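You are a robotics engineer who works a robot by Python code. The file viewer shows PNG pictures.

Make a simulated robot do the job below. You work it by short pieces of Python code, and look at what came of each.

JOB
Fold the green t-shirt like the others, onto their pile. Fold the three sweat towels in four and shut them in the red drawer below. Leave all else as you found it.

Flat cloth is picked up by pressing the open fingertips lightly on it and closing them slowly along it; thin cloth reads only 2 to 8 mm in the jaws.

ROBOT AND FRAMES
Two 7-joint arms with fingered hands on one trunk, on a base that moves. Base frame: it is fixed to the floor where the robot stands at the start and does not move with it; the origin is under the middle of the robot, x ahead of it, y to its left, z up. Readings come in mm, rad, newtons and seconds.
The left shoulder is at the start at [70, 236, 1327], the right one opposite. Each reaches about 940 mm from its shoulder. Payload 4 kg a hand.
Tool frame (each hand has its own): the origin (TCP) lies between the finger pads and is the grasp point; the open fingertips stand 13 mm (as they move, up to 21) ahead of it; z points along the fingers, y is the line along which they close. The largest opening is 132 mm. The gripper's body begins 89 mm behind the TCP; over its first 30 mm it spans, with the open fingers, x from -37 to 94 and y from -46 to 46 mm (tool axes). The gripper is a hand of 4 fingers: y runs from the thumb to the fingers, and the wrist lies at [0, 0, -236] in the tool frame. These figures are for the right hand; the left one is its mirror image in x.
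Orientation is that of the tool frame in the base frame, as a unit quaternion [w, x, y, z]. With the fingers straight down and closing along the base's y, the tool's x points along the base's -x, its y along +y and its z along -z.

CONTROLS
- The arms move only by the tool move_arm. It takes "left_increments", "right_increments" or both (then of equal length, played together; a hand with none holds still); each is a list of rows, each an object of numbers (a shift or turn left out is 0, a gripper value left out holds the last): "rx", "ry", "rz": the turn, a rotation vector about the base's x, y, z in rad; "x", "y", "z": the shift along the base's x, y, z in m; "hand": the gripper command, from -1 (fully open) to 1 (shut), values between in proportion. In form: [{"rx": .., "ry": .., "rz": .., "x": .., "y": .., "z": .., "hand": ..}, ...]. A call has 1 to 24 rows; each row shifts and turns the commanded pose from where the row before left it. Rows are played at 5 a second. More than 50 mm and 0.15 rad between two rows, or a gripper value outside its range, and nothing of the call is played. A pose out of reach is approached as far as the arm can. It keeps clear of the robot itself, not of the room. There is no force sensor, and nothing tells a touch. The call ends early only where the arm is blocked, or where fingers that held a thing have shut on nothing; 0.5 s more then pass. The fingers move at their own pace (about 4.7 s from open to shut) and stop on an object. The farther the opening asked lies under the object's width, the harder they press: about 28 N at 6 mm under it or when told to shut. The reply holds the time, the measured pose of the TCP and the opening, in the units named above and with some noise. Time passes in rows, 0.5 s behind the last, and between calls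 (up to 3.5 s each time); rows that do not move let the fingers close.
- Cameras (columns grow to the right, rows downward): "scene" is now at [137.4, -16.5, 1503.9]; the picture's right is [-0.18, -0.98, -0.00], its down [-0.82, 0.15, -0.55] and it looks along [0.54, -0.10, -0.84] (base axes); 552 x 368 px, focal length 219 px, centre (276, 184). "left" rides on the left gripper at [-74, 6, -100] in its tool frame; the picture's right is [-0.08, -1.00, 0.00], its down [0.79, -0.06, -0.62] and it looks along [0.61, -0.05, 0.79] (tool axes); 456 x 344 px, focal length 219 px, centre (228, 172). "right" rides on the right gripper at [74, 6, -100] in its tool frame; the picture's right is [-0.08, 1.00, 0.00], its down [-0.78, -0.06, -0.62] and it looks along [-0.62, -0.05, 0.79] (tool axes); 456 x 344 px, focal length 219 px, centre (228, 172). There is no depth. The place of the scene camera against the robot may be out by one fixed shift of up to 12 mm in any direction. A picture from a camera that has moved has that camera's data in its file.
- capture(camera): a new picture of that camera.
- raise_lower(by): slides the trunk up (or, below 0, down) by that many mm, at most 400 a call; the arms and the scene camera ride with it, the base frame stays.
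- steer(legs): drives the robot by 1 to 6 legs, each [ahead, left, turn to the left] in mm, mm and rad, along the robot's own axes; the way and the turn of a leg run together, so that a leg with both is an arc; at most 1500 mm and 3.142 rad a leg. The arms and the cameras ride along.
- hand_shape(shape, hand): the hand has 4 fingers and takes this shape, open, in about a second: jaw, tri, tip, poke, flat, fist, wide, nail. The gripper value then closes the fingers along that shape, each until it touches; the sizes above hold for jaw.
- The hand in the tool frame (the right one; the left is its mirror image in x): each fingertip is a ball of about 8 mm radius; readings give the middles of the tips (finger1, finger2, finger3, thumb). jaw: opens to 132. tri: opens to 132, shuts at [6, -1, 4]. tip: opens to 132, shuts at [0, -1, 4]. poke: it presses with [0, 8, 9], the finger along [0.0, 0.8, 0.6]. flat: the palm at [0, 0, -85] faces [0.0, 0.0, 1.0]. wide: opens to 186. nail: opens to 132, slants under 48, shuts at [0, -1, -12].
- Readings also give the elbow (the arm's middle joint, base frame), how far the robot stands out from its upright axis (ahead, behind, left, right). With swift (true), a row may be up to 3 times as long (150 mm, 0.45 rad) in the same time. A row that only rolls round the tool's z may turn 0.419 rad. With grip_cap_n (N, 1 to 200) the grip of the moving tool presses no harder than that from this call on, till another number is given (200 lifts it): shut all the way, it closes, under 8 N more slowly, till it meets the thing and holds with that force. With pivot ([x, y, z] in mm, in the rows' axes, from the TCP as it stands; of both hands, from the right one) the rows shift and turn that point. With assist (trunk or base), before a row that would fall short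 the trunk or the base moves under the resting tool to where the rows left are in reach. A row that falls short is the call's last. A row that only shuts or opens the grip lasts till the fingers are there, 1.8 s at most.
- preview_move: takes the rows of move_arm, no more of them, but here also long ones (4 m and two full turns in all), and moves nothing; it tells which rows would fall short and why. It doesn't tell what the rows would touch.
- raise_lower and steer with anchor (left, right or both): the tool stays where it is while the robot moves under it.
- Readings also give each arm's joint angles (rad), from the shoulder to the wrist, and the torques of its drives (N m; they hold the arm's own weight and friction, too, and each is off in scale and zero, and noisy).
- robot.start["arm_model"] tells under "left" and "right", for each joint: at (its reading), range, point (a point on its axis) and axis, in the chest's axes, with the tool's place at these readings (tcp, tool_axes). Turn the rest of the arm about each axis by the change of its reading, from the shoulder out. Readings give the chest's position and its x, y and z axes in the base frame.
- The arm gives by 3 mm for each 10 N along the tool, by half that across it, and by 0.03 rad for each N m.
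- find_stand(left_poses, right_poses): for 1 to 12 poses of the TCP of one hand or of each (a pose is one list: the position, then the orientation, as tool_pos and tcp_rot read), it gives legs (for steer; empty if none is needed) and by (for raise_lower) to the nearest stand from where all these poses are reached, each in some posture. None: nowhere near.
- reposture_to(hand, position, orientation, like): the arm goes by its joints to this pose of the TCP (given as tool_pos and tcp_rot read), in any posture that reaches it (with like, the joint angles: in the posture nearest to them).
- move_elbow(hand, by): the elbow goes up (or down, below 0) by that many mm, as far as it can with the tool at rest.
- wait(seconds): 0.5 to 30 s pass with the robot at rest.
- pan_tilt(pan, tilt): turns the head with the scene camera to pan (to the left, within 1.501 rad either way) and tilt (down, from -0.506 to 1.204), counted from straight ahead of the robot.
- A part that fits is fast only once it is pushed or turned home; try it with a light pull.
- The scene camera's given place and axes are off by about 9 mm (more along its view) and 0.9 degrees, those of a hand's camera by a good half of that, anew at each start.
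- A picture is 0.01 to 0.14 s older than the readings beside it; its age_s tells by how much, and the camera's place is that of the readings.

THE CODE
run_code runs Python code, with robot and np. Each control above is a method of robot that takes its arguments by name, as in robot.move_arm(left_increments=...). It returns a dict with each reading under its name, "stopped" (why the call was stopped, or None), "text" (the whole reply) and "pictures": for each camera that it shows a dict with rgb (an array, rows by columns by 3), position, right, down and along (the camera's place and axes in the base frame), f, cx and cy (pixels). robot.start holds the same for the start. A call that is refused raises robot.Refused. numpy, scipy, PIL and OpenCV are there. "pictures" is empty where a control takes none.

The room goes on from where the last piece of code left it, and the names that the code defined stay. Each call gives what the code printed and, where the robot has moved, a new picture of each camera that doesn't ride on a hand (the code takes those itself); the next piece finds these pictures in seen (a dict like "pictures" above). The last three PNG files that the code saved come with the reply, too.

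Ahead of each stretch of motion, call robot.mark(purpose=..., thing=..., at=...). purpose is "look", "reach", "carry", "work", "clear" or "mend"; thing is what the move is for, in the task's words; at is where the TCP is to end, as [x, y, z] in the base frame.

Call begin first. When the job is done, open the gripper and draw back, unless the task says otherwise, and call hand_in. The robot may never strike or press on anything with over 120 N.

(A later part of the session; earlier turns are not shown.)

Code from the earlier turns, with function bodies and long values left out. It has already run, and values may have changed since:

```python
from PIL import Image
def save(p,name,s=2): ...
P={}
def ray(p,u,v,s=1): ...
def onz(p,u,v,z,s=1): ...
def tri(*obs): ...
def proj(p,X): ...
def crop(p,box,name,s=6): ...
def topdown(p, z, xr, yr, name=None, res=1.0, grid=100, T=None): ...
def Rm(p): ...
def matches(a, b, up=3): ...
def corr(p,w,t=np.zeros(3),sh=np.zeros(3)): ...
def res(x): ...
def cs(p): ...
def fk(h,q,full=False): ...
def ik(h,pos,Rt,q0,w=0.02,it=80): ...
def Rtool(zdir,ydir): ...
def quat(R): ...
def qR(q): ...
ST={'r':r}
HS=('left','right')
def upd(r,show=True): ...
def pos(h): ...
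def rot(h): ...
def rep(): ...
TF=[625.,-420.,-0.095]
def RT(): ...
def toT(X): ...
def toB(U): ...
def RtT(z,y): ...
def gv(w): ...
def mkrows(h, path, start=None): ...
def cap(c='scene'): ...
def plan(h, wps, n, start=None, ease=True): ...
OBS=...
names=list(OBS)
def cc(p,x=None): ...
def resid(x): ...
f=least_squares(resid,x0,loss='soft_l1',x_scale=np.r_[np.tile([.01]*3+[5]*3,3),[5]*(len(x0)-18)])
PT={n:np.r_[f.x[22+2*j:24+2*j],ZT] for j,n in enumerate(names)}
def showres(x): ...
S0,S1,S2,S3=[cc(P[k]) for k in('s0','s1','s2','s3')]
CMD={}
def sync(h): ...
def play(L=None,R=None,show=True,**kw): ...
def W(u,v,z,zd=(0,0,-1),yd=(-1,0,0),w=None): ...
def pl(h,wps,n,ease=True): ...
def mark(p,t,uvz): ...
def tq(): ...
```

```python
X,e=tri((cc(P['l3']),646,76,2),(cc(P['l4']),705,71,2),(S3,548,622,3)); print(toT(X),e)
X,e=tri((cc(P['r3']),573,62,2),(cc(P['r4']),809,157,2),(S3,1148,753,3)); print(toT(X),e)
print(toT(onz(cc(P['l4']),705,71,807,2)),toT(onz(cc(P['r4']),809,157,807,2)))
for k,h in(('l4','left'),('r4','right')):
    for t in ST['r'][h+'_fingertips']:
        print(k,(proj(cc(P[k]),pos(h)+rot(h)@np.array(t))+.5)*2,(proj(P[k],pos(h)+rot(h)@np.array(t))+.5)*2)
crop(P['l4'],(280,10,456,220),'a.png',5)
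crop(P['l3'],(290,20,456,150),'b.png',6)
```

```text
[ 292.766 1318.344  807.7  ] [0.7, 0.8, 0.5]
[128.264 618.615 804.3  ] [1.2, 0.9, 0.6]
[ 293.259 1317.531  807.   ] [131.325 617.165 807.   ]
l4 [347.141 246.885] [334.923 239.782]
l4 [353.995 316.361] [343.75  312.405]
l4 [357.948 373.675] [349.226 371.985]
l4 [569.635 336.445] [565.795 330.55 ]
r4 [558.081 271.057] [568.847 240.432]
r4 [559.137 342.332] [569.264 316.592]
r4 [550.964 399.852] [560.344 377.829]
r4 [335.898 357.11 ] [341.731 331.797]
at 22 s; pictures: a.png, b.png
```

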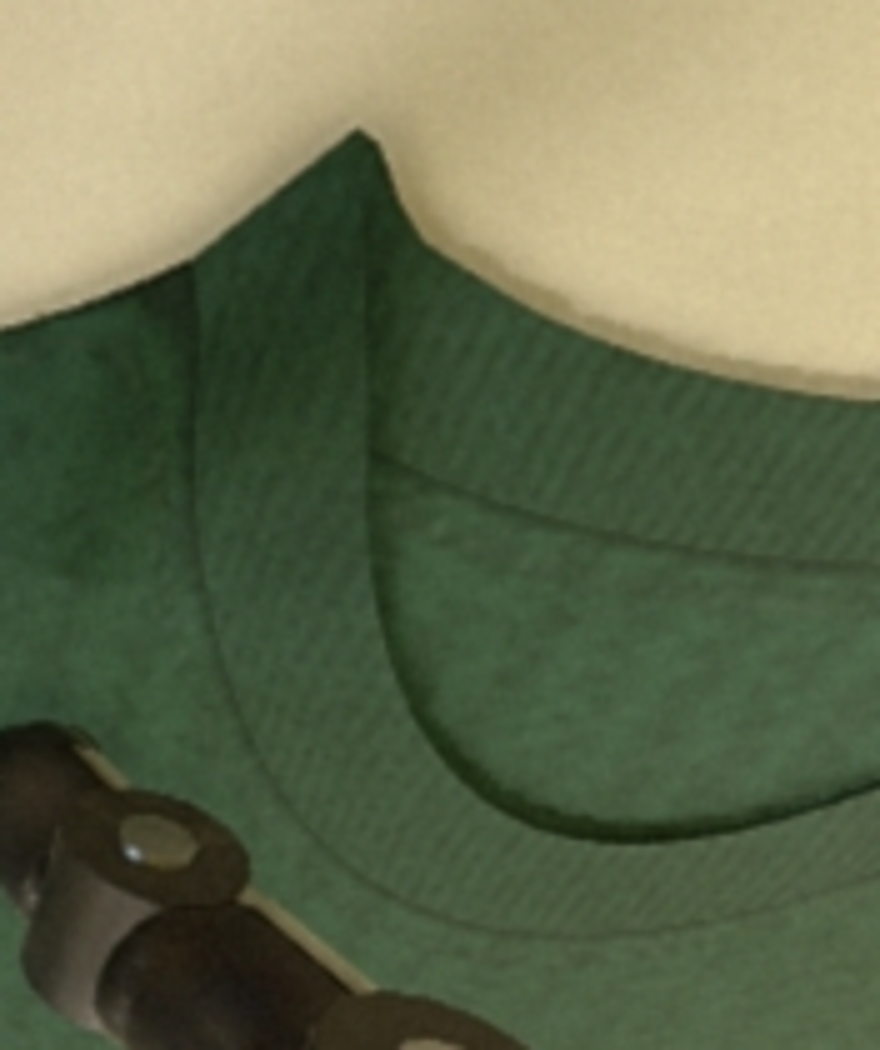

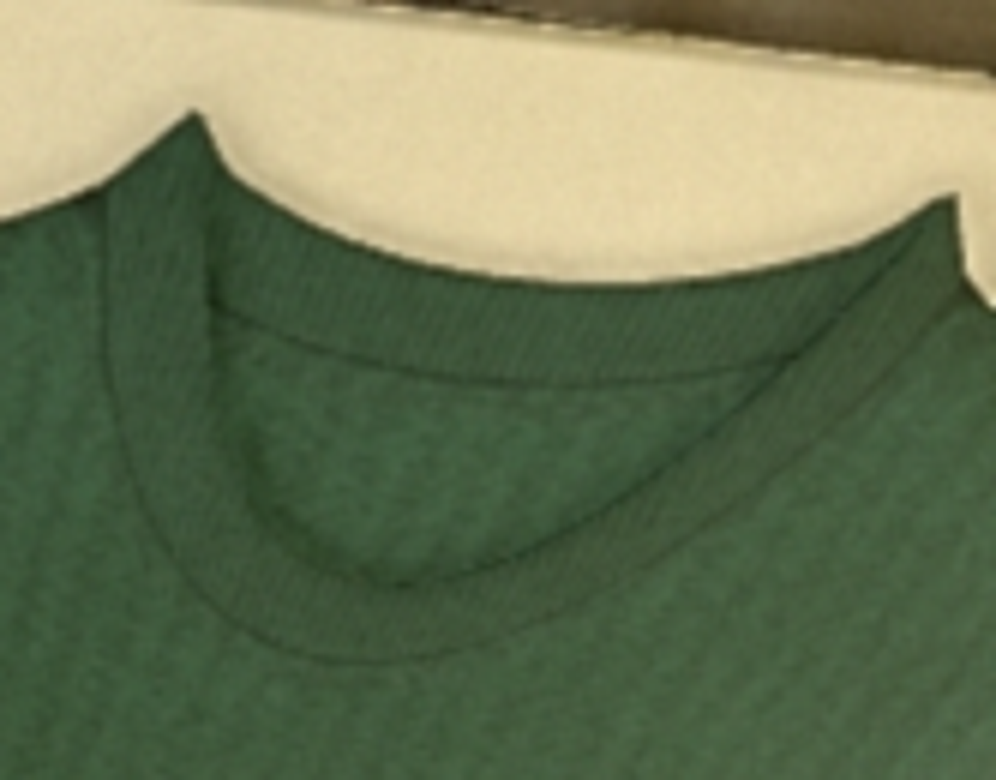

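```python
play(pl('left',[W(236,1248,817)],4),pl('right',[W(236,652,817)],4)); tq()
```

```text
t 23.7 stop None base [418.3, 585.8, -0.094] chest z 1326.3
  left uvz [ 235.4 1248.9  818.6] w 47.0 z [-0.  0. -1.] y [-1.  0.  0.] q [ 1.54  0.69 -2.17  1.56 -0.95 -0.02 -0.72]
  right uvz [235.6 651.9 819.5] w 47.9 z [-0. -0. -1.] y [-1.  0.  0.] q [ 1.51  0.8  -2.12  1.57 -0.98 -0.05 -0.78]
  err {'left': [-0.6, 0.9, 1.6], 'right': [-0.4, -0.1, 2.5]}
  tq left [17.46, 1.02, 6.24, -0.71, -0.17, 0.1, 0.06] [[-23.2, 32.1, 4.3], [-0.3, 31.9, 5.2], [23.4, 32.2, 5.9], [0.2, -32.9, 3.7]]
  tq right [16.53, -0.04, 5.91, -0.88, -0.53, -0.35, 0.09] [[23.2, 30.6, 5.4], [-0.1, 32.4, 4.8], [-23.7, 31.4, 4.7], [0.1, -33.6, 4.3]]
at 24 s; pictures: scene
```

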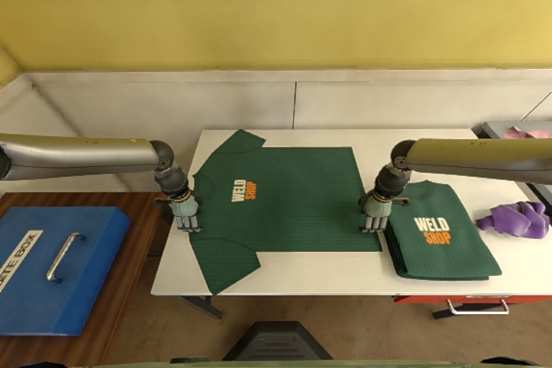

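```python
def hold(h,ws,dz=0): 
    return [(CMD[h][0]+np.array([0,0,dz]),CMD[h][1],w) for w in ws]
mark('work','green t-shirt',[236,1248,817])
ws=list(np.linspace(44,0,12))+[0,0]
play(hold('left',ws,-0.5),hold('right',ws)); tq()
P['l5']=cap('left'); P['r5']=cap('right'); save(P['l5'],'b.png',2); save(P['r5'],'c.png',2)
```

```text
t 29.4 stop None base [418.3, 585.8, -0.094] chest z 1326.2
  left uvz [ 235.8 1247.8  818.4] w 5.3 z [-0.  0. -1.] y [-1.    0.01  0.  ] q [ 1.53  0.69 -2.17  1.56 -0.95 -0.02 -0.72]
  right uvz [236.2 652.1 819.6] w 0.0 z [ 0.  0. -1.] y [-1. -0. -0.] q [ 1.51  0.8  -2.12  1.58 -0.98 -0.05 -0.78]
  err {'left': [-0.2, -0.2, 1.9], 'right': [0.2, 0.1, 2.6]}
  tq left [17.96, 2.13, 5.62, -0.57, -0.46, -0.02, 0.09] [[-23.3, 2.3, 2.2], [0.2, 11.8, 4.9], [22.6, 1.3, 1.0], [0.1, -3.5, -0.5]]
  tq right [16.91, 0.14, 5.39, -0.38, -0.69, -0.03, 0.01] [[23.1, -4.7, -1.0], [0.1, 11.6, 5.2], [-23.4, -4.2, -0.1], [0.2, 3.3, -3.4]]
at 29 s; pictures: scene, b.png, c.png
```

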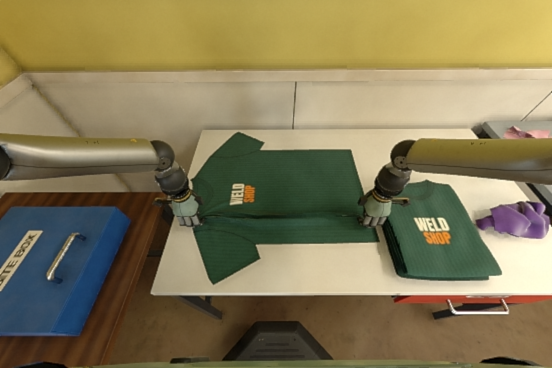

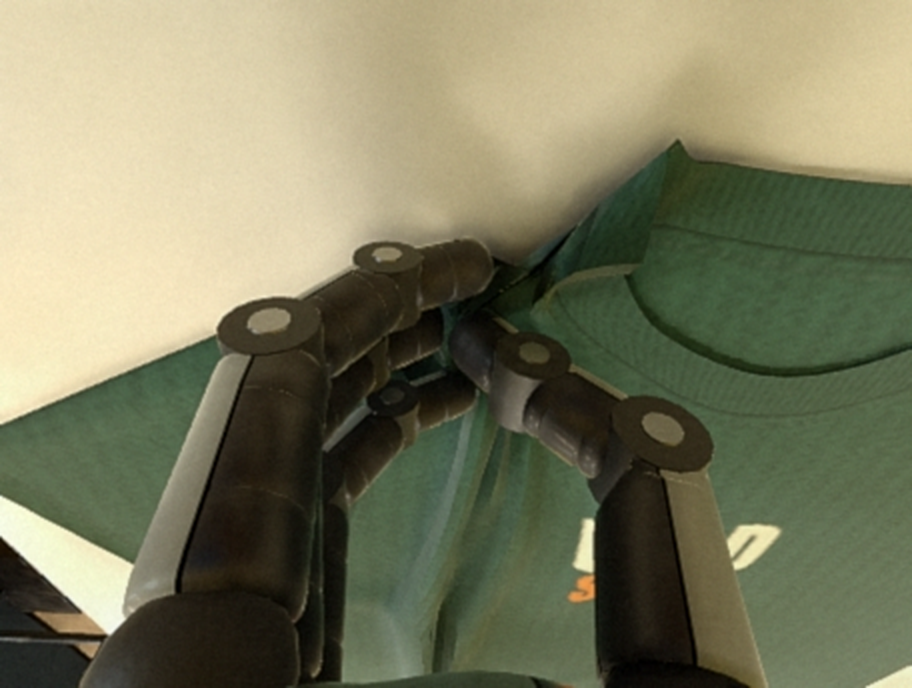

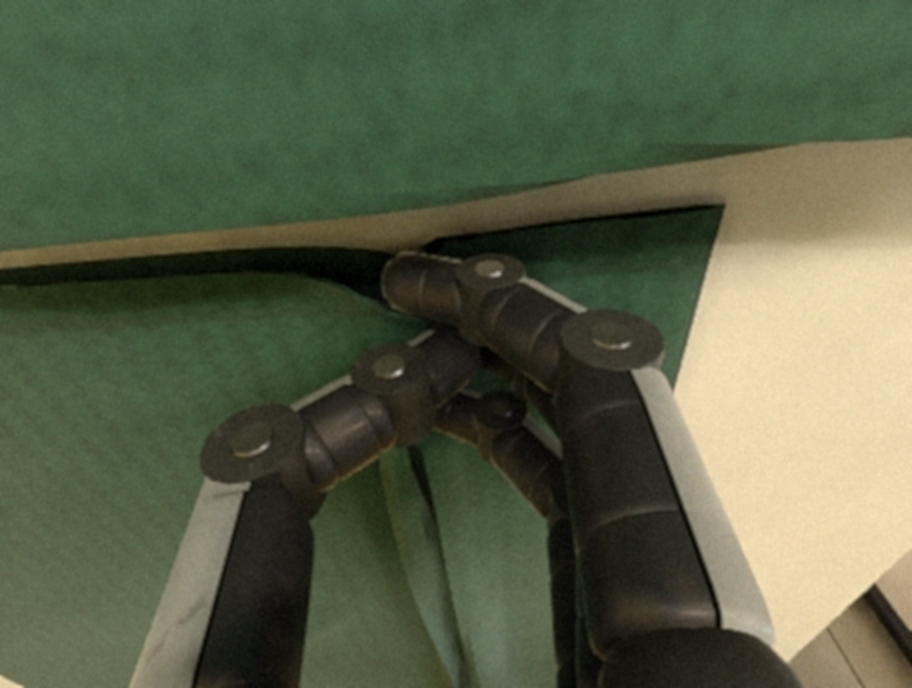

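```python
mark('work','green t-shirt',[236,1250,940])
play(pl('left',[W(236,1252,940)],8),pl('right',[W(236,648,940)],8)); tq()
P['l6']=cap('left'); P['r6']=cap('right'); save(P['l6'],'b.png',2); save(P['r6'],'c.png',2)
p=cap(); crop(p,(130,100,450,320),'a.png',4)
```

```text
STOPPED stopped in row 5 (right hand): the held thing left the tool; the commanded pose is now the measured one
t 30.7 stop stopped in row 5 (right hand): the held thing left the tool; the commanded pose is now the measured one base [418.3, 585.8, -0.094] chest z 1326.0
  left uvz [ 235.2 1251.1  880.8] w 0.3 z [-0.  0. -1.] y [-1.  0.  0.] q [ 1.66  0.75 -2.13  1.68 -1.07  0.   -0.68]
  right uvz [234.8 649.  880.7] w 0.0 z [ 0. -0. -1.] y [-1.  0. -0.] q [ 1.62  0.87 -2.08  1.69 -1.1  -0.02 -0.74]
  tq left [19.15, 0.28, 7.57, -1.28, -0.3, 0.02, 0.07] [[-22.3, -2.5, -0.3], [-0.2, 14.3, 6.1], [23.3, -2.9, -0.2], [0.3, -0.4, -1.4]]
  tq right [19.71, -1.49, 7.73, -0.48, -0.43, -0.04, -0.02] [[23.2, -7.9, -1.5], [0.2, 13.2, 6.8], [-22.7, -8.3, -1.7], [0.7, 4.6, -3.1]]
at 31 s; pictures: scene, b.png, c.png, a.png
```

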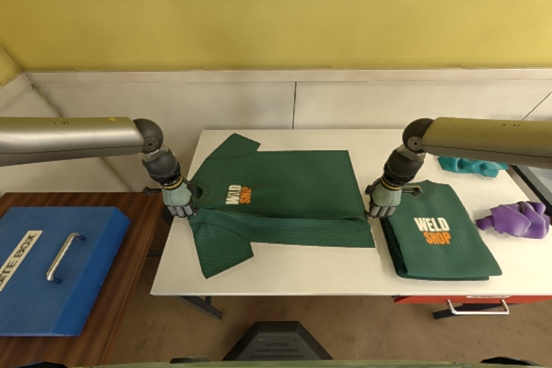

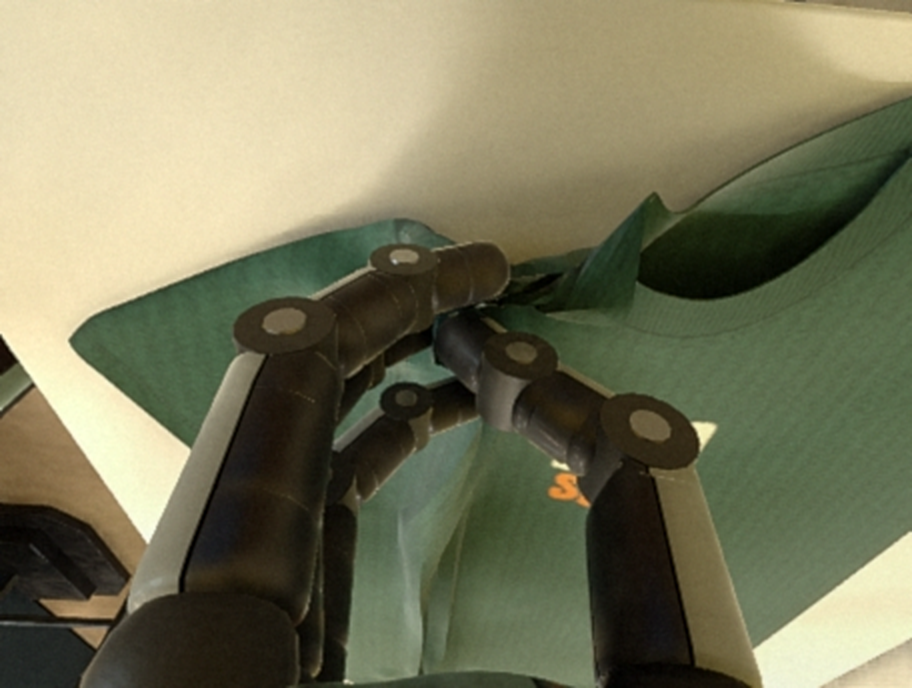

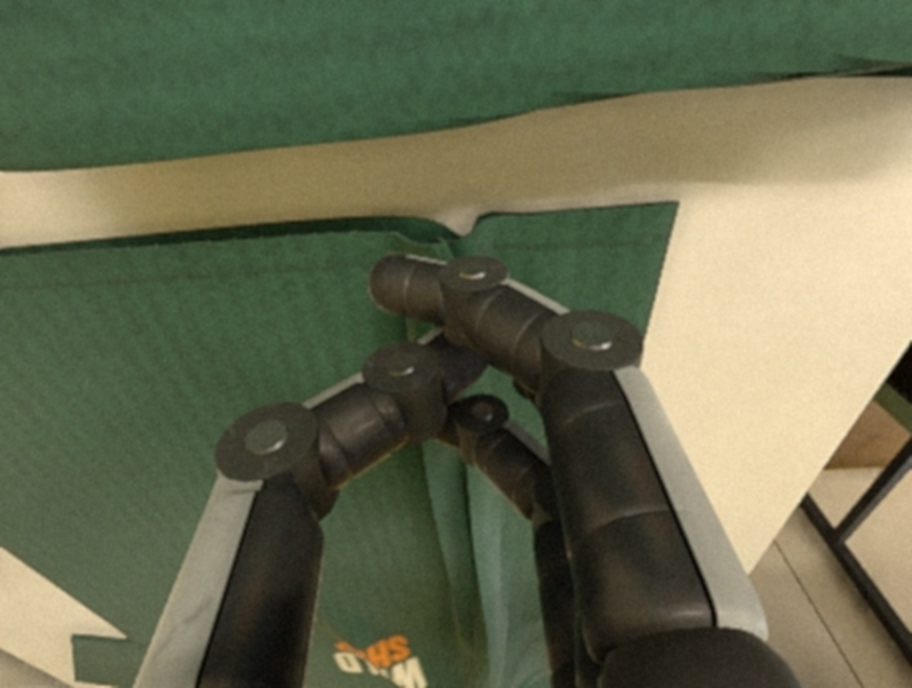

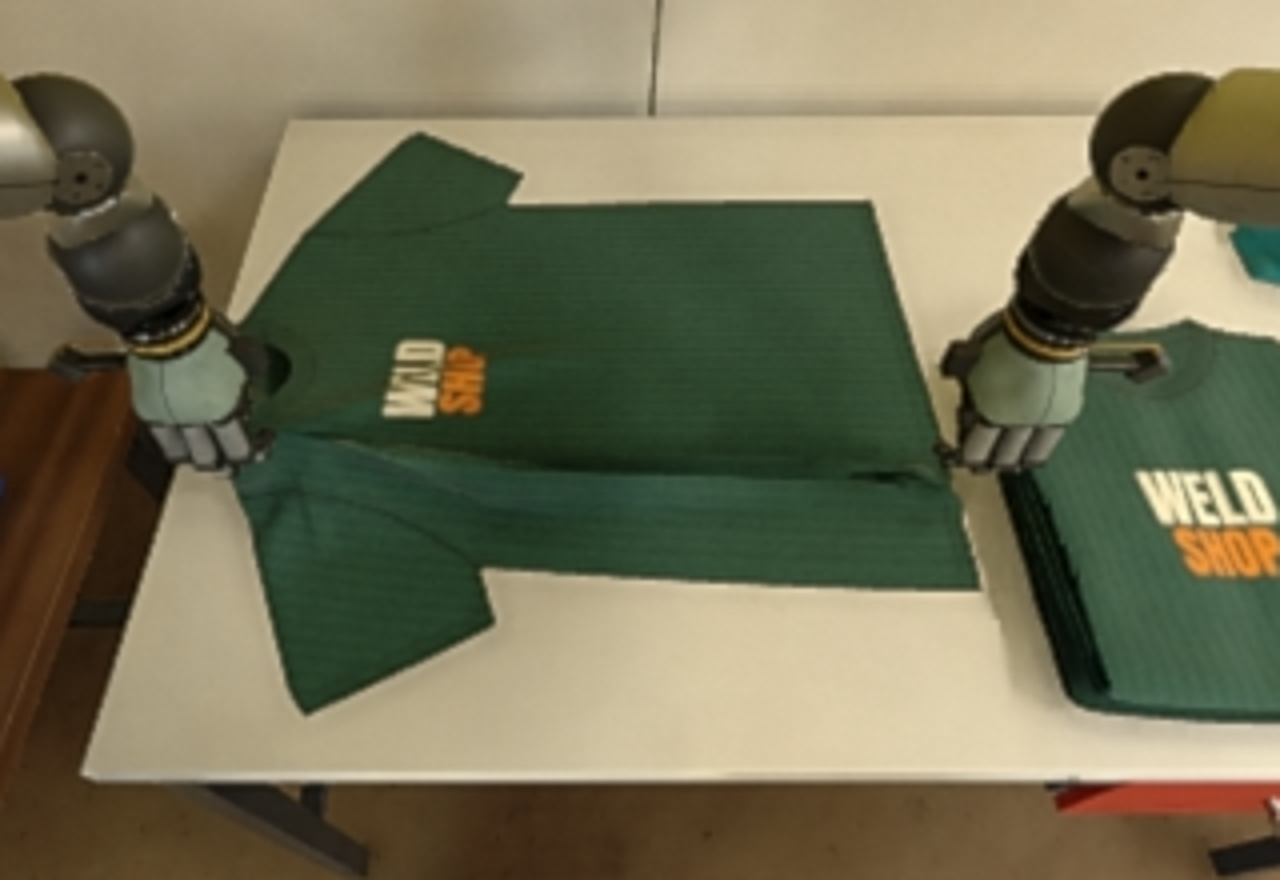

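```python
R6=cc(P['r6'])
for uv in[(460,236),(678,201),(400,222),(480,215),(450,450),(470,560)]: print(uv,toT(onz(R6,*uv,812,2)).round(0))
def td(p,z,ur,vr,name,res=1.0,grid=50): return topdown(cc(p),z,ur,vr,name,res=res,grid=grid,T=TF)
td(P['r6'],808,(100,400),(580,900),'a.png',res=.33,grid=20)
def gap(h):
    t=np.array(ST['r'][h+'_fingertips']); return round(float(np.linalg.norm(t[1]-t[3])),1)
```

```text
(460, 236) [230. 643. 812.]
(678, 201) [146. 635. 812.]
(400, 222) [253. 635. 812.]
(480, 215) [222. 635. 812.]
(450, 450) [245. 776. 812.]
(470, 560) [240. 909. 812.]
at 31 s; pictures: a.png
```

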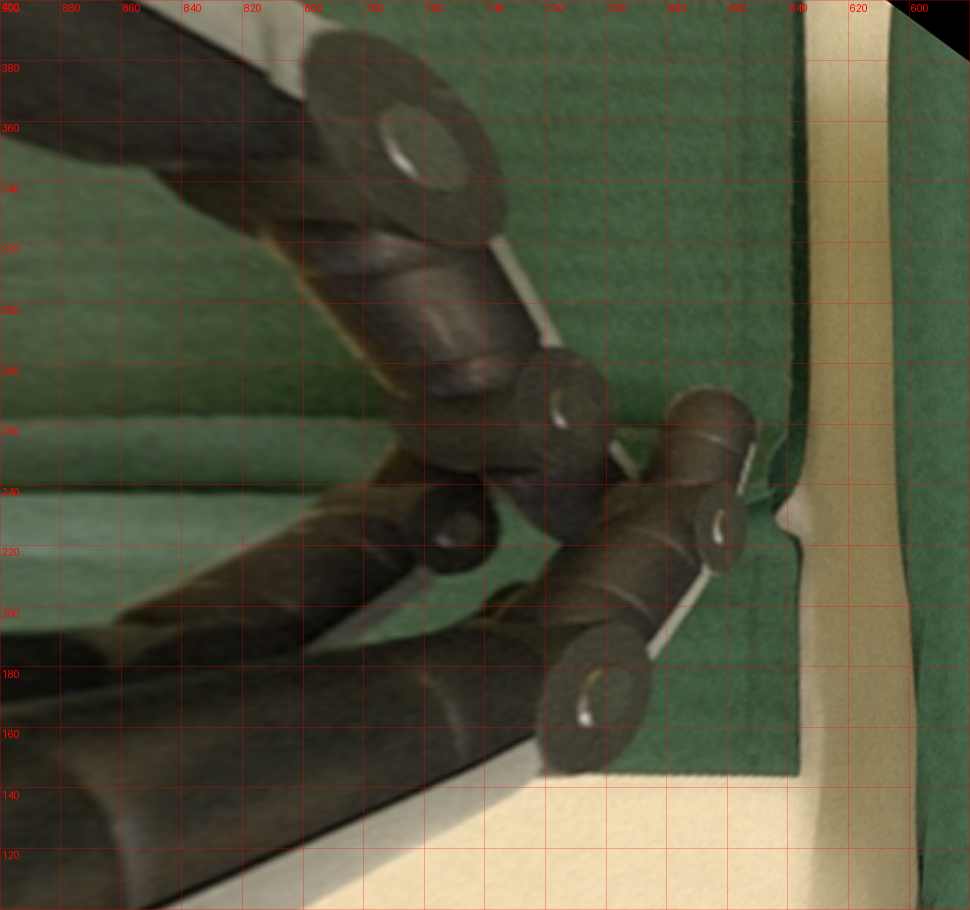

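```python
mark('mend','hem of the green t-shirt',[240,672,818])
play(R=pl('right',[W(240,668,870,w=62)],6)+plan('right',[W(240,672,817.5,w=62)],7,W(240,668,870)[:2]),show=False)
ws=list(np.linspace(58,0,15))+[0,0]
play(R=hold('right',ws)); tq(); print(gap('left'),gap('right'))
P['r7']=cap('right'); save(P['r7'],'c.png',2)
```

```text
t 40.9 stop None base [418.3, 585.8, -0.094] chest z 1326.0
  left uvz [ 235.4 1251.4  880.8] w 0.0 z [-0.    0.01 -1.  ] y [-1.  0.  0.] q [ 1.66  0.75 -2.13  1.68 -1.07  0.   -0.68]
  right uvz [241.8 672.6 819.5] w 4.5 z [ 0. -0. -1.] y [-1. -0. -0.] q [ 1.48  0.76 -2.08  1.56 -1.   -0.06 -0.75]
  err {'right': [1.8, 0.6, 2.0]}
  tq left [18.86, 0.37, 7.46, -0.66, -0.22, 0.03, 0.1] [[-23.6, -9.4, -2.7], [-0.1, 17.5, 8.3], [22.8, -9.0, -0.9], [0.5, 4.3, -0.5]]
  tq right [17.57, 0.21, 5.52, -0.15, -0.65, -0.01, 0.07] [[22.7, -2.0, -1.2], [0.3, 14.3, 4.6], [-22.6, 0.3, 2.3], [-0.2, -2.5, -0.8]]
15.9 17.7
at 41 s; pictures: scene, c.png
```

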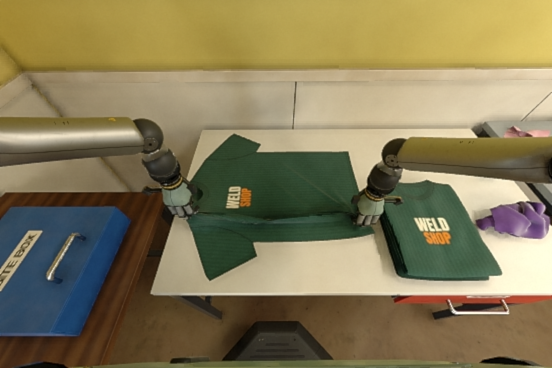

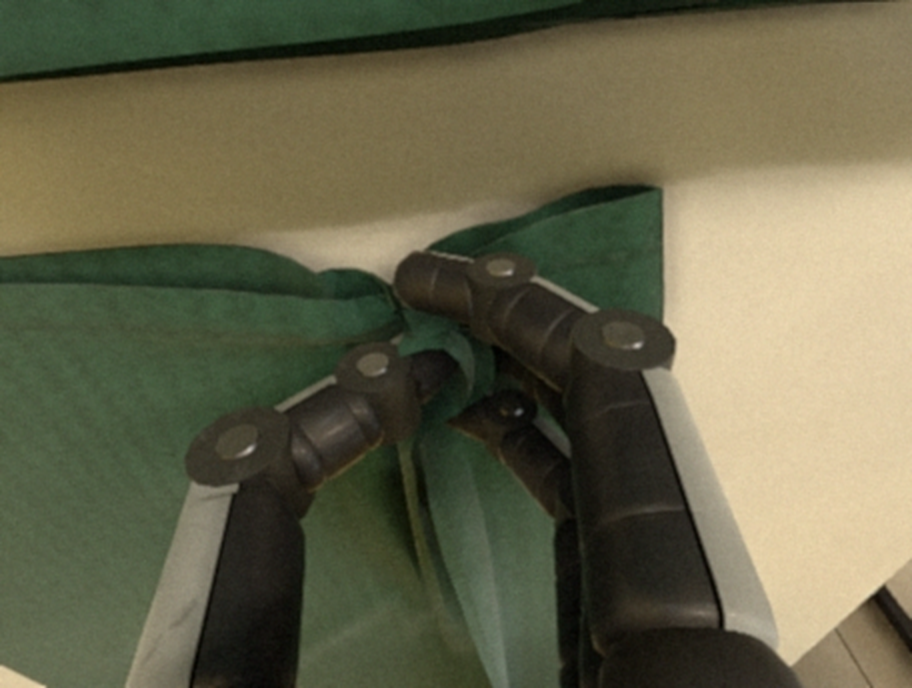

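```python
P['l7']=cap('left'); crop(P['l7'],(140,70,380,260),'a.png',5); crop(P['l6'],(140,70,380,260),'b.png',5); crop(P['r7'],(130,70,370,260),'c.png',5)
```

```text
at 41 s; pictures: a.png, b.png, c.png
```

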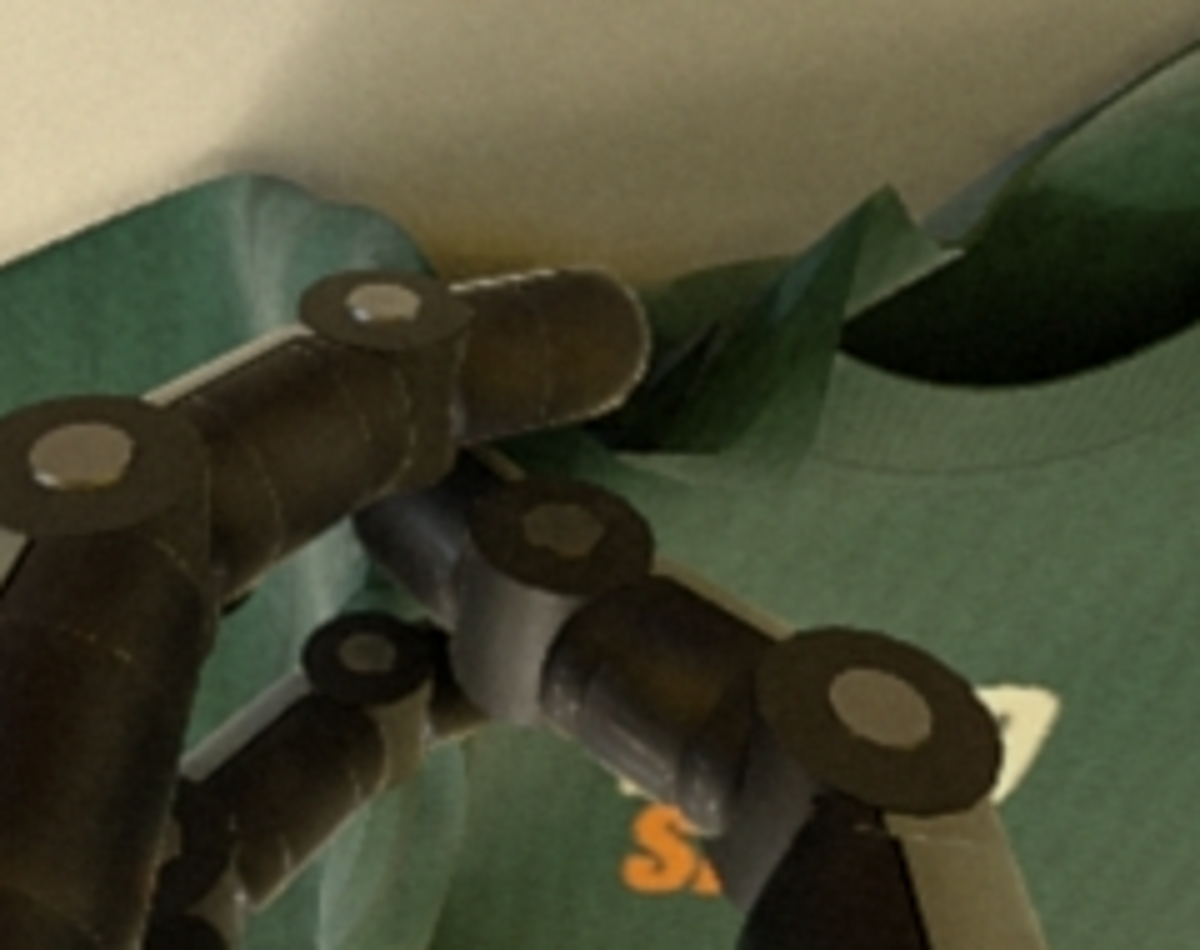

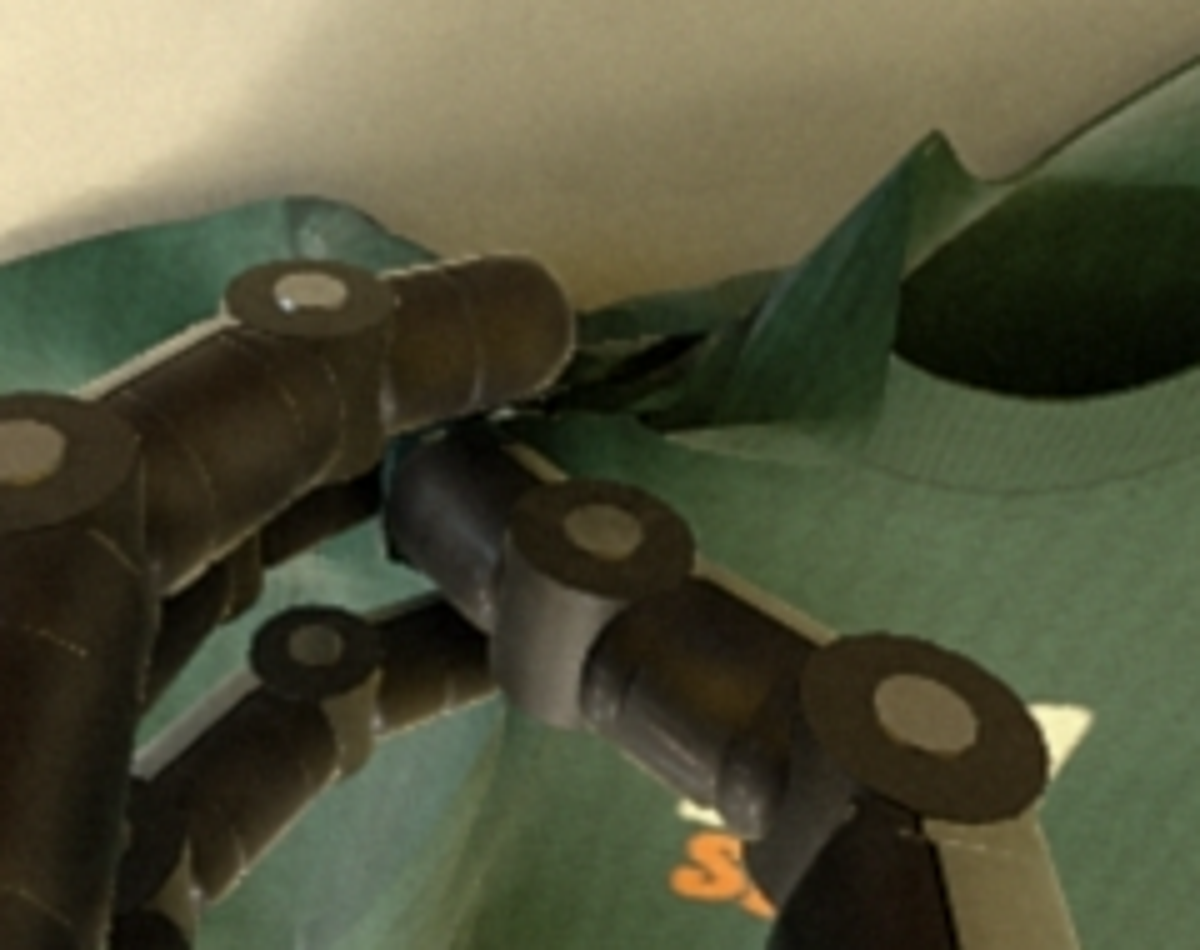

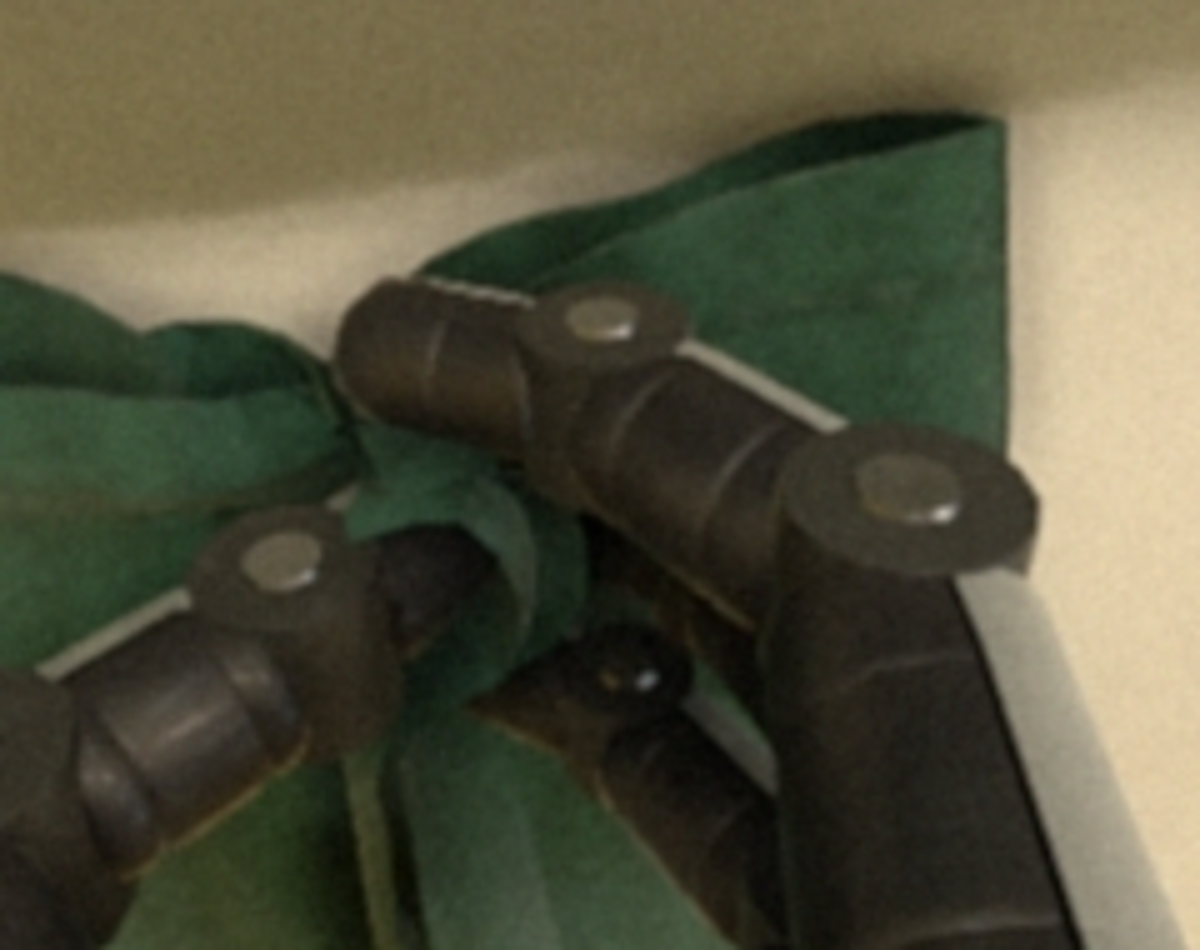

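```python
mark('mend','shoulder of the green t-shirt',[238,1246,817])
play(L=pl('left',[W(238,1248,836)],5)+[W(238,1248,836,w=62)]*2+plan('left',[W(238,1248,832,w=62)],6,W(238,1248,836)[:2]))
p=cap('left'); save(p,'a.png',2); td(p,812,(100,400),(1100,1360),'b.png',res=.33,grid=20)
```

```text
t 44.9 stop None base [418.3, 585.8, -0.094] chest z 1326.0
  left uvz [ 237.9 1247.9  832.3] w 61.9 z [-0.    0.01 -1.  ] y [-1.  0.  0.] q [ 1.55  0.7  -2.14  1.58 -0.99 -0.02 -0.72]
  right uvz [241.7 672.7 820. ] w 2.5 z [ 0. -0. -1.] y [-1. -0. -0.] q [ 1.48  0.76 -2.08  1.56 -1.   -0.06 -0.75]
  err {'left': [-0.1, -0.1, 0.3]}
at 45 s; pictures: scene, a.png, b.png
```

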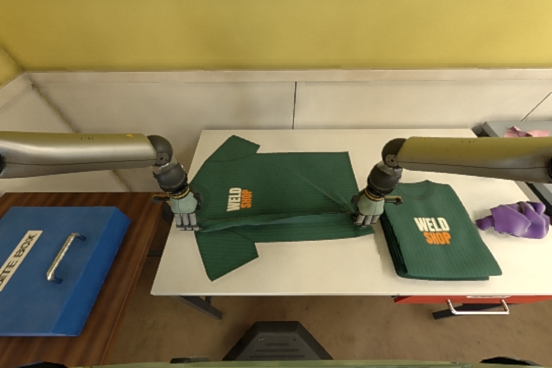

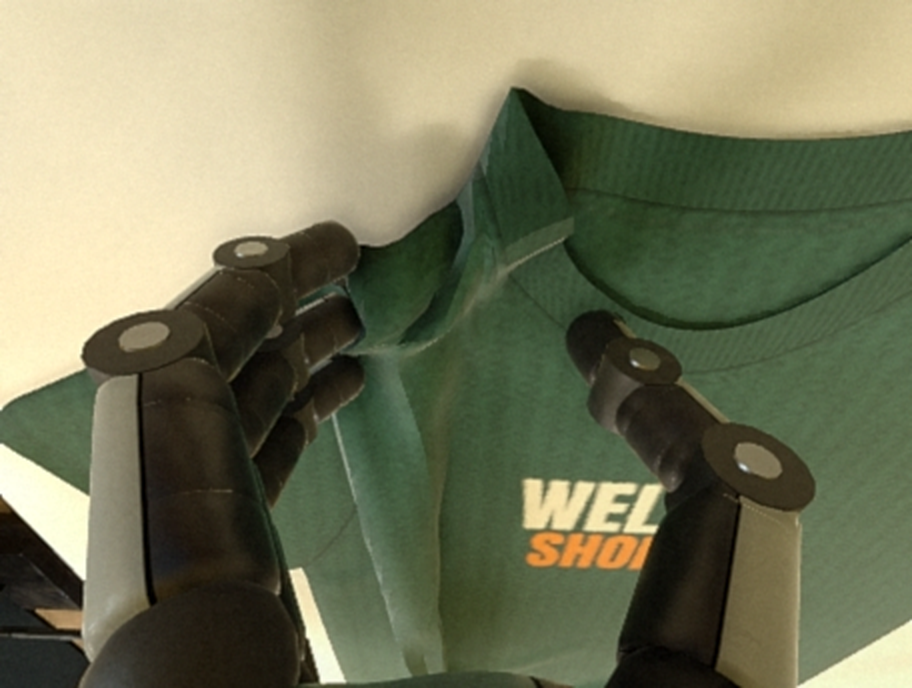

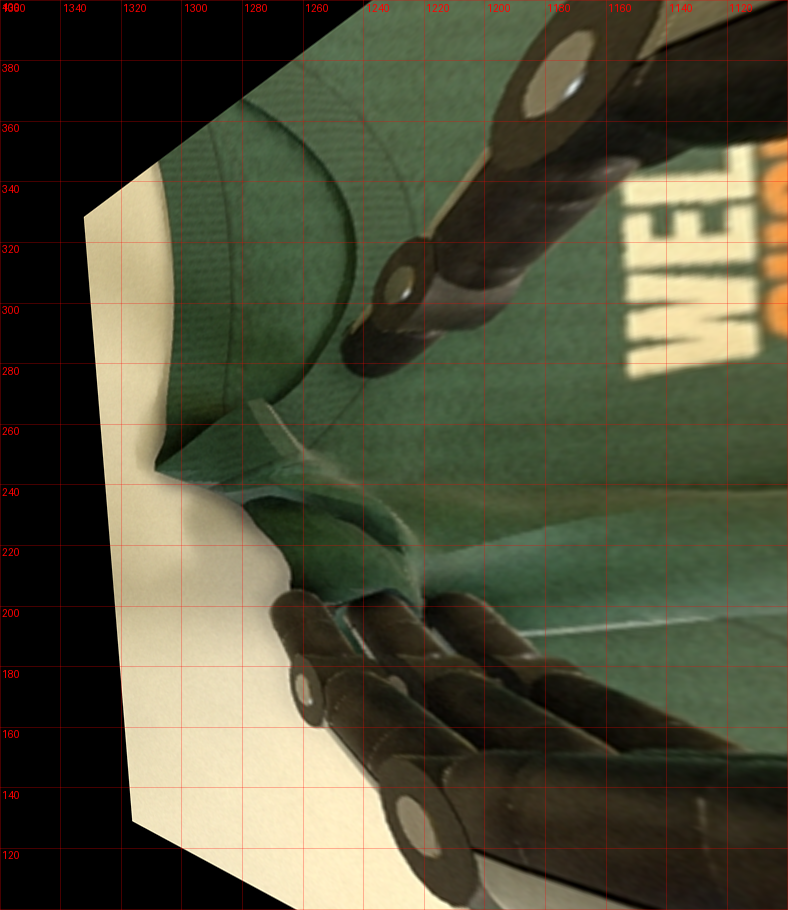

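```python
play(L=pl('left',[W(222,1240,837),W(209,1236,833),W(209,1236,816.8)],6),show=False)
ws=list(np.linspace(58,0,15))+[0,0]
play(L=hold('left',ws),R=hold('right',[0]),grip_cap_n=16); tq(); print(gap('left'),gap('right'))
p=cap('left'); crop(p,(140,70,380,260),'a.png',4);p=cap('right'); crop(p,(130,70,370,260),'b.png',4)
```

```text
t 51.6 stop None base [418.3, 585.8, -0.094] chest z 1326.1
  left uvz [ 209.2 1236.4  817.6] w 9.2 z [-0.  0. -1.] y [-1.    0.01  0.  ] q [ 1.51  0.72 -2.13  1.66 -0.98 -0.1  -0.67]
  right uvz [241.4 672.8 820.5] w 0.6 z [ 0.  0. -1.] y [-1.  0.  0.] q [ 1.49  0.76 -2.08  1.56 -1.   -0.06 -0.75]
  err {'left': [0.2, 0.4, 0.8], 'right': [1.4, 0.8, 3.0]}
  tq left [17.69, 1.91, 6.08, -0.02, -0.3, -0.03, 0.11] [[-22.9, 8.1, 3.7], [0.0, 13.5, 5.2], [22.8, 10.0, 3.1], [-0.8, -6.1, 0.8]]
  tq right [17.13, 0.08, 5.3, -0.53, -0.5, -0.2, -0.04] [[22.4, -1.7, 1.2], [0.1, 14.0, 5.9], [-22.6, 0.1, 2.1], [-0.8, -1.9, -0.4]]
20.1 17.1
at 52 s; pictures: scene, a.png, b.png
```

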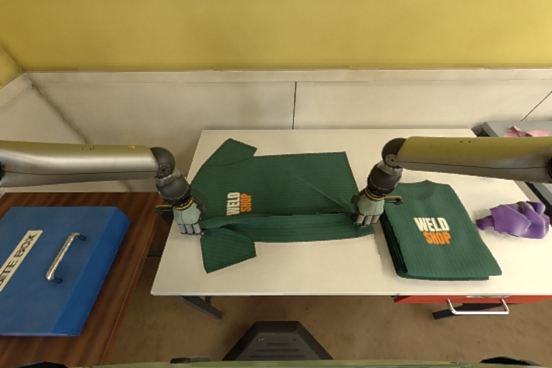

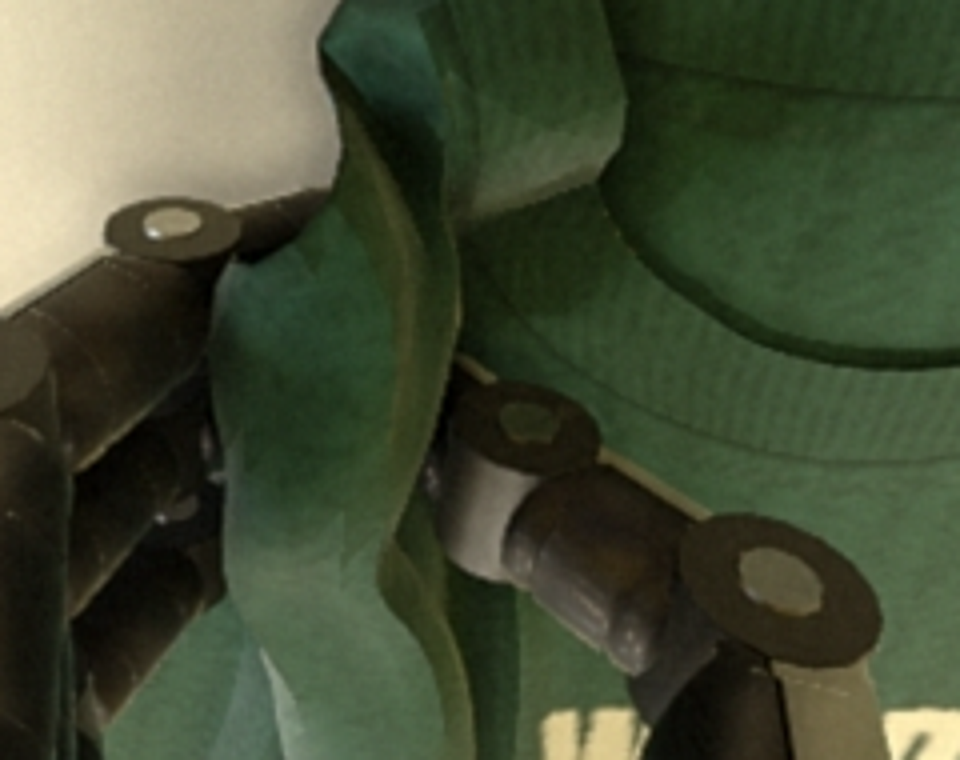

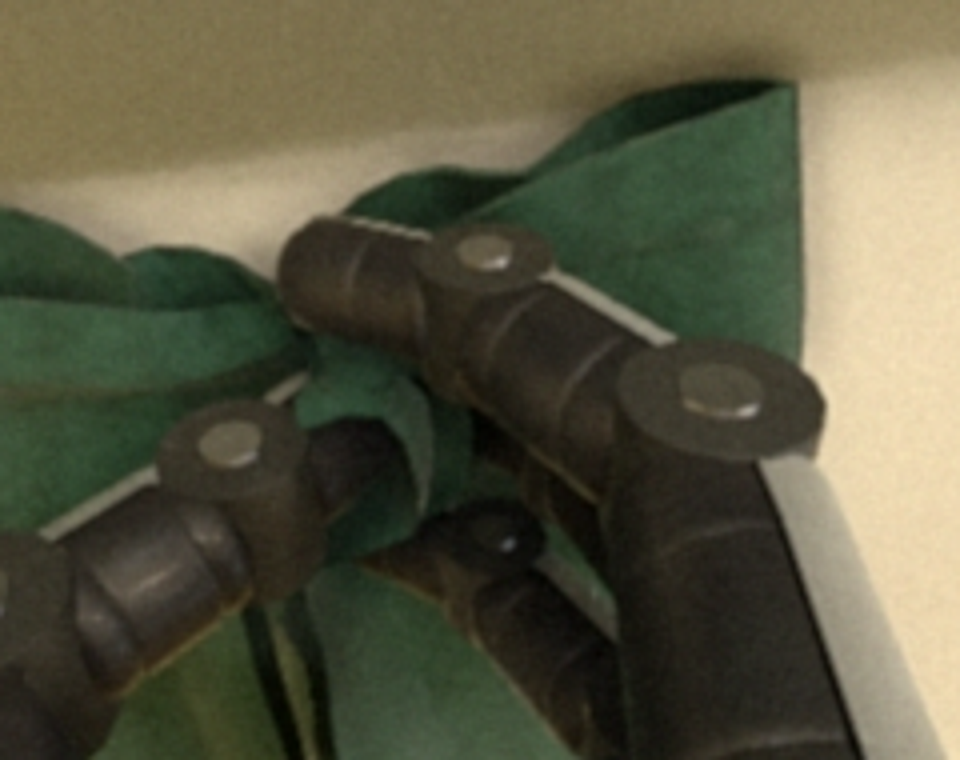

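```python
mark('work','green t-shirt',[215,1240,970])
play(pl('left',[W(212,1240,970)],10),pl('right',[W(222,668,970)],10)); tq(); print(gap('left'),gap('right'))
def look3(box=(130,80,450,320),s=4):
    P['l']=cap('left'); P['r']=cap('right'); P['s']=cap()
    crop(P['s'],box,'a.png',s)
    im=Image.fromarray(np.hstack([P['l']['rgb'],P['r']['rgb']])); im.resize((im.width*2,im.height*2),Image.BICUBIC).save('b.png')
look3()
```

```text
t 54.1 stop None base [418.3, 585.8, -0.094] chest z 1325.9
  left uvz [ 212.5 1240.3  969.9] w 9.0 z [-0.    0.01 -1.  ] y [-1.    0.01  0.  ] q [ 1.81  0.83 -2.04  1.88 -1.25  0.06 -0.57]
  right uvz [222.3 668.1 969.7] w 0.0 z [ 0. -0. -1.] y [-1. -0. -0.] q [ 1.78  0.91 -1.99  1.86 -1.29  0.04 -0.63]
  err {'left': [0.5, 0.3, -0.1], 'right': [0.3, 0.1, -0.3]}
  tq left [17.54, -1.45, 8.33, -1.23, -0.38, 0.07, 0.15] [[-22.9, 8.1, 3.7], [0.0, 13.5, 5.2], [22.8, 10.0, 3.1], [-0.8, -6.1, 0.8]]
  tq right [18.93, -2.43, 8.38, -1.18, -0.67, -0.1, 0.03] [[22.4, -1.7, 1.2], [0.1, 14.0, 5.9], [-22.6, 0.1, 2.1], [-0.8, -1.9, -0.4]]
20.1 17.1
at 54 s; pictures: scene, a.png, b.png
```

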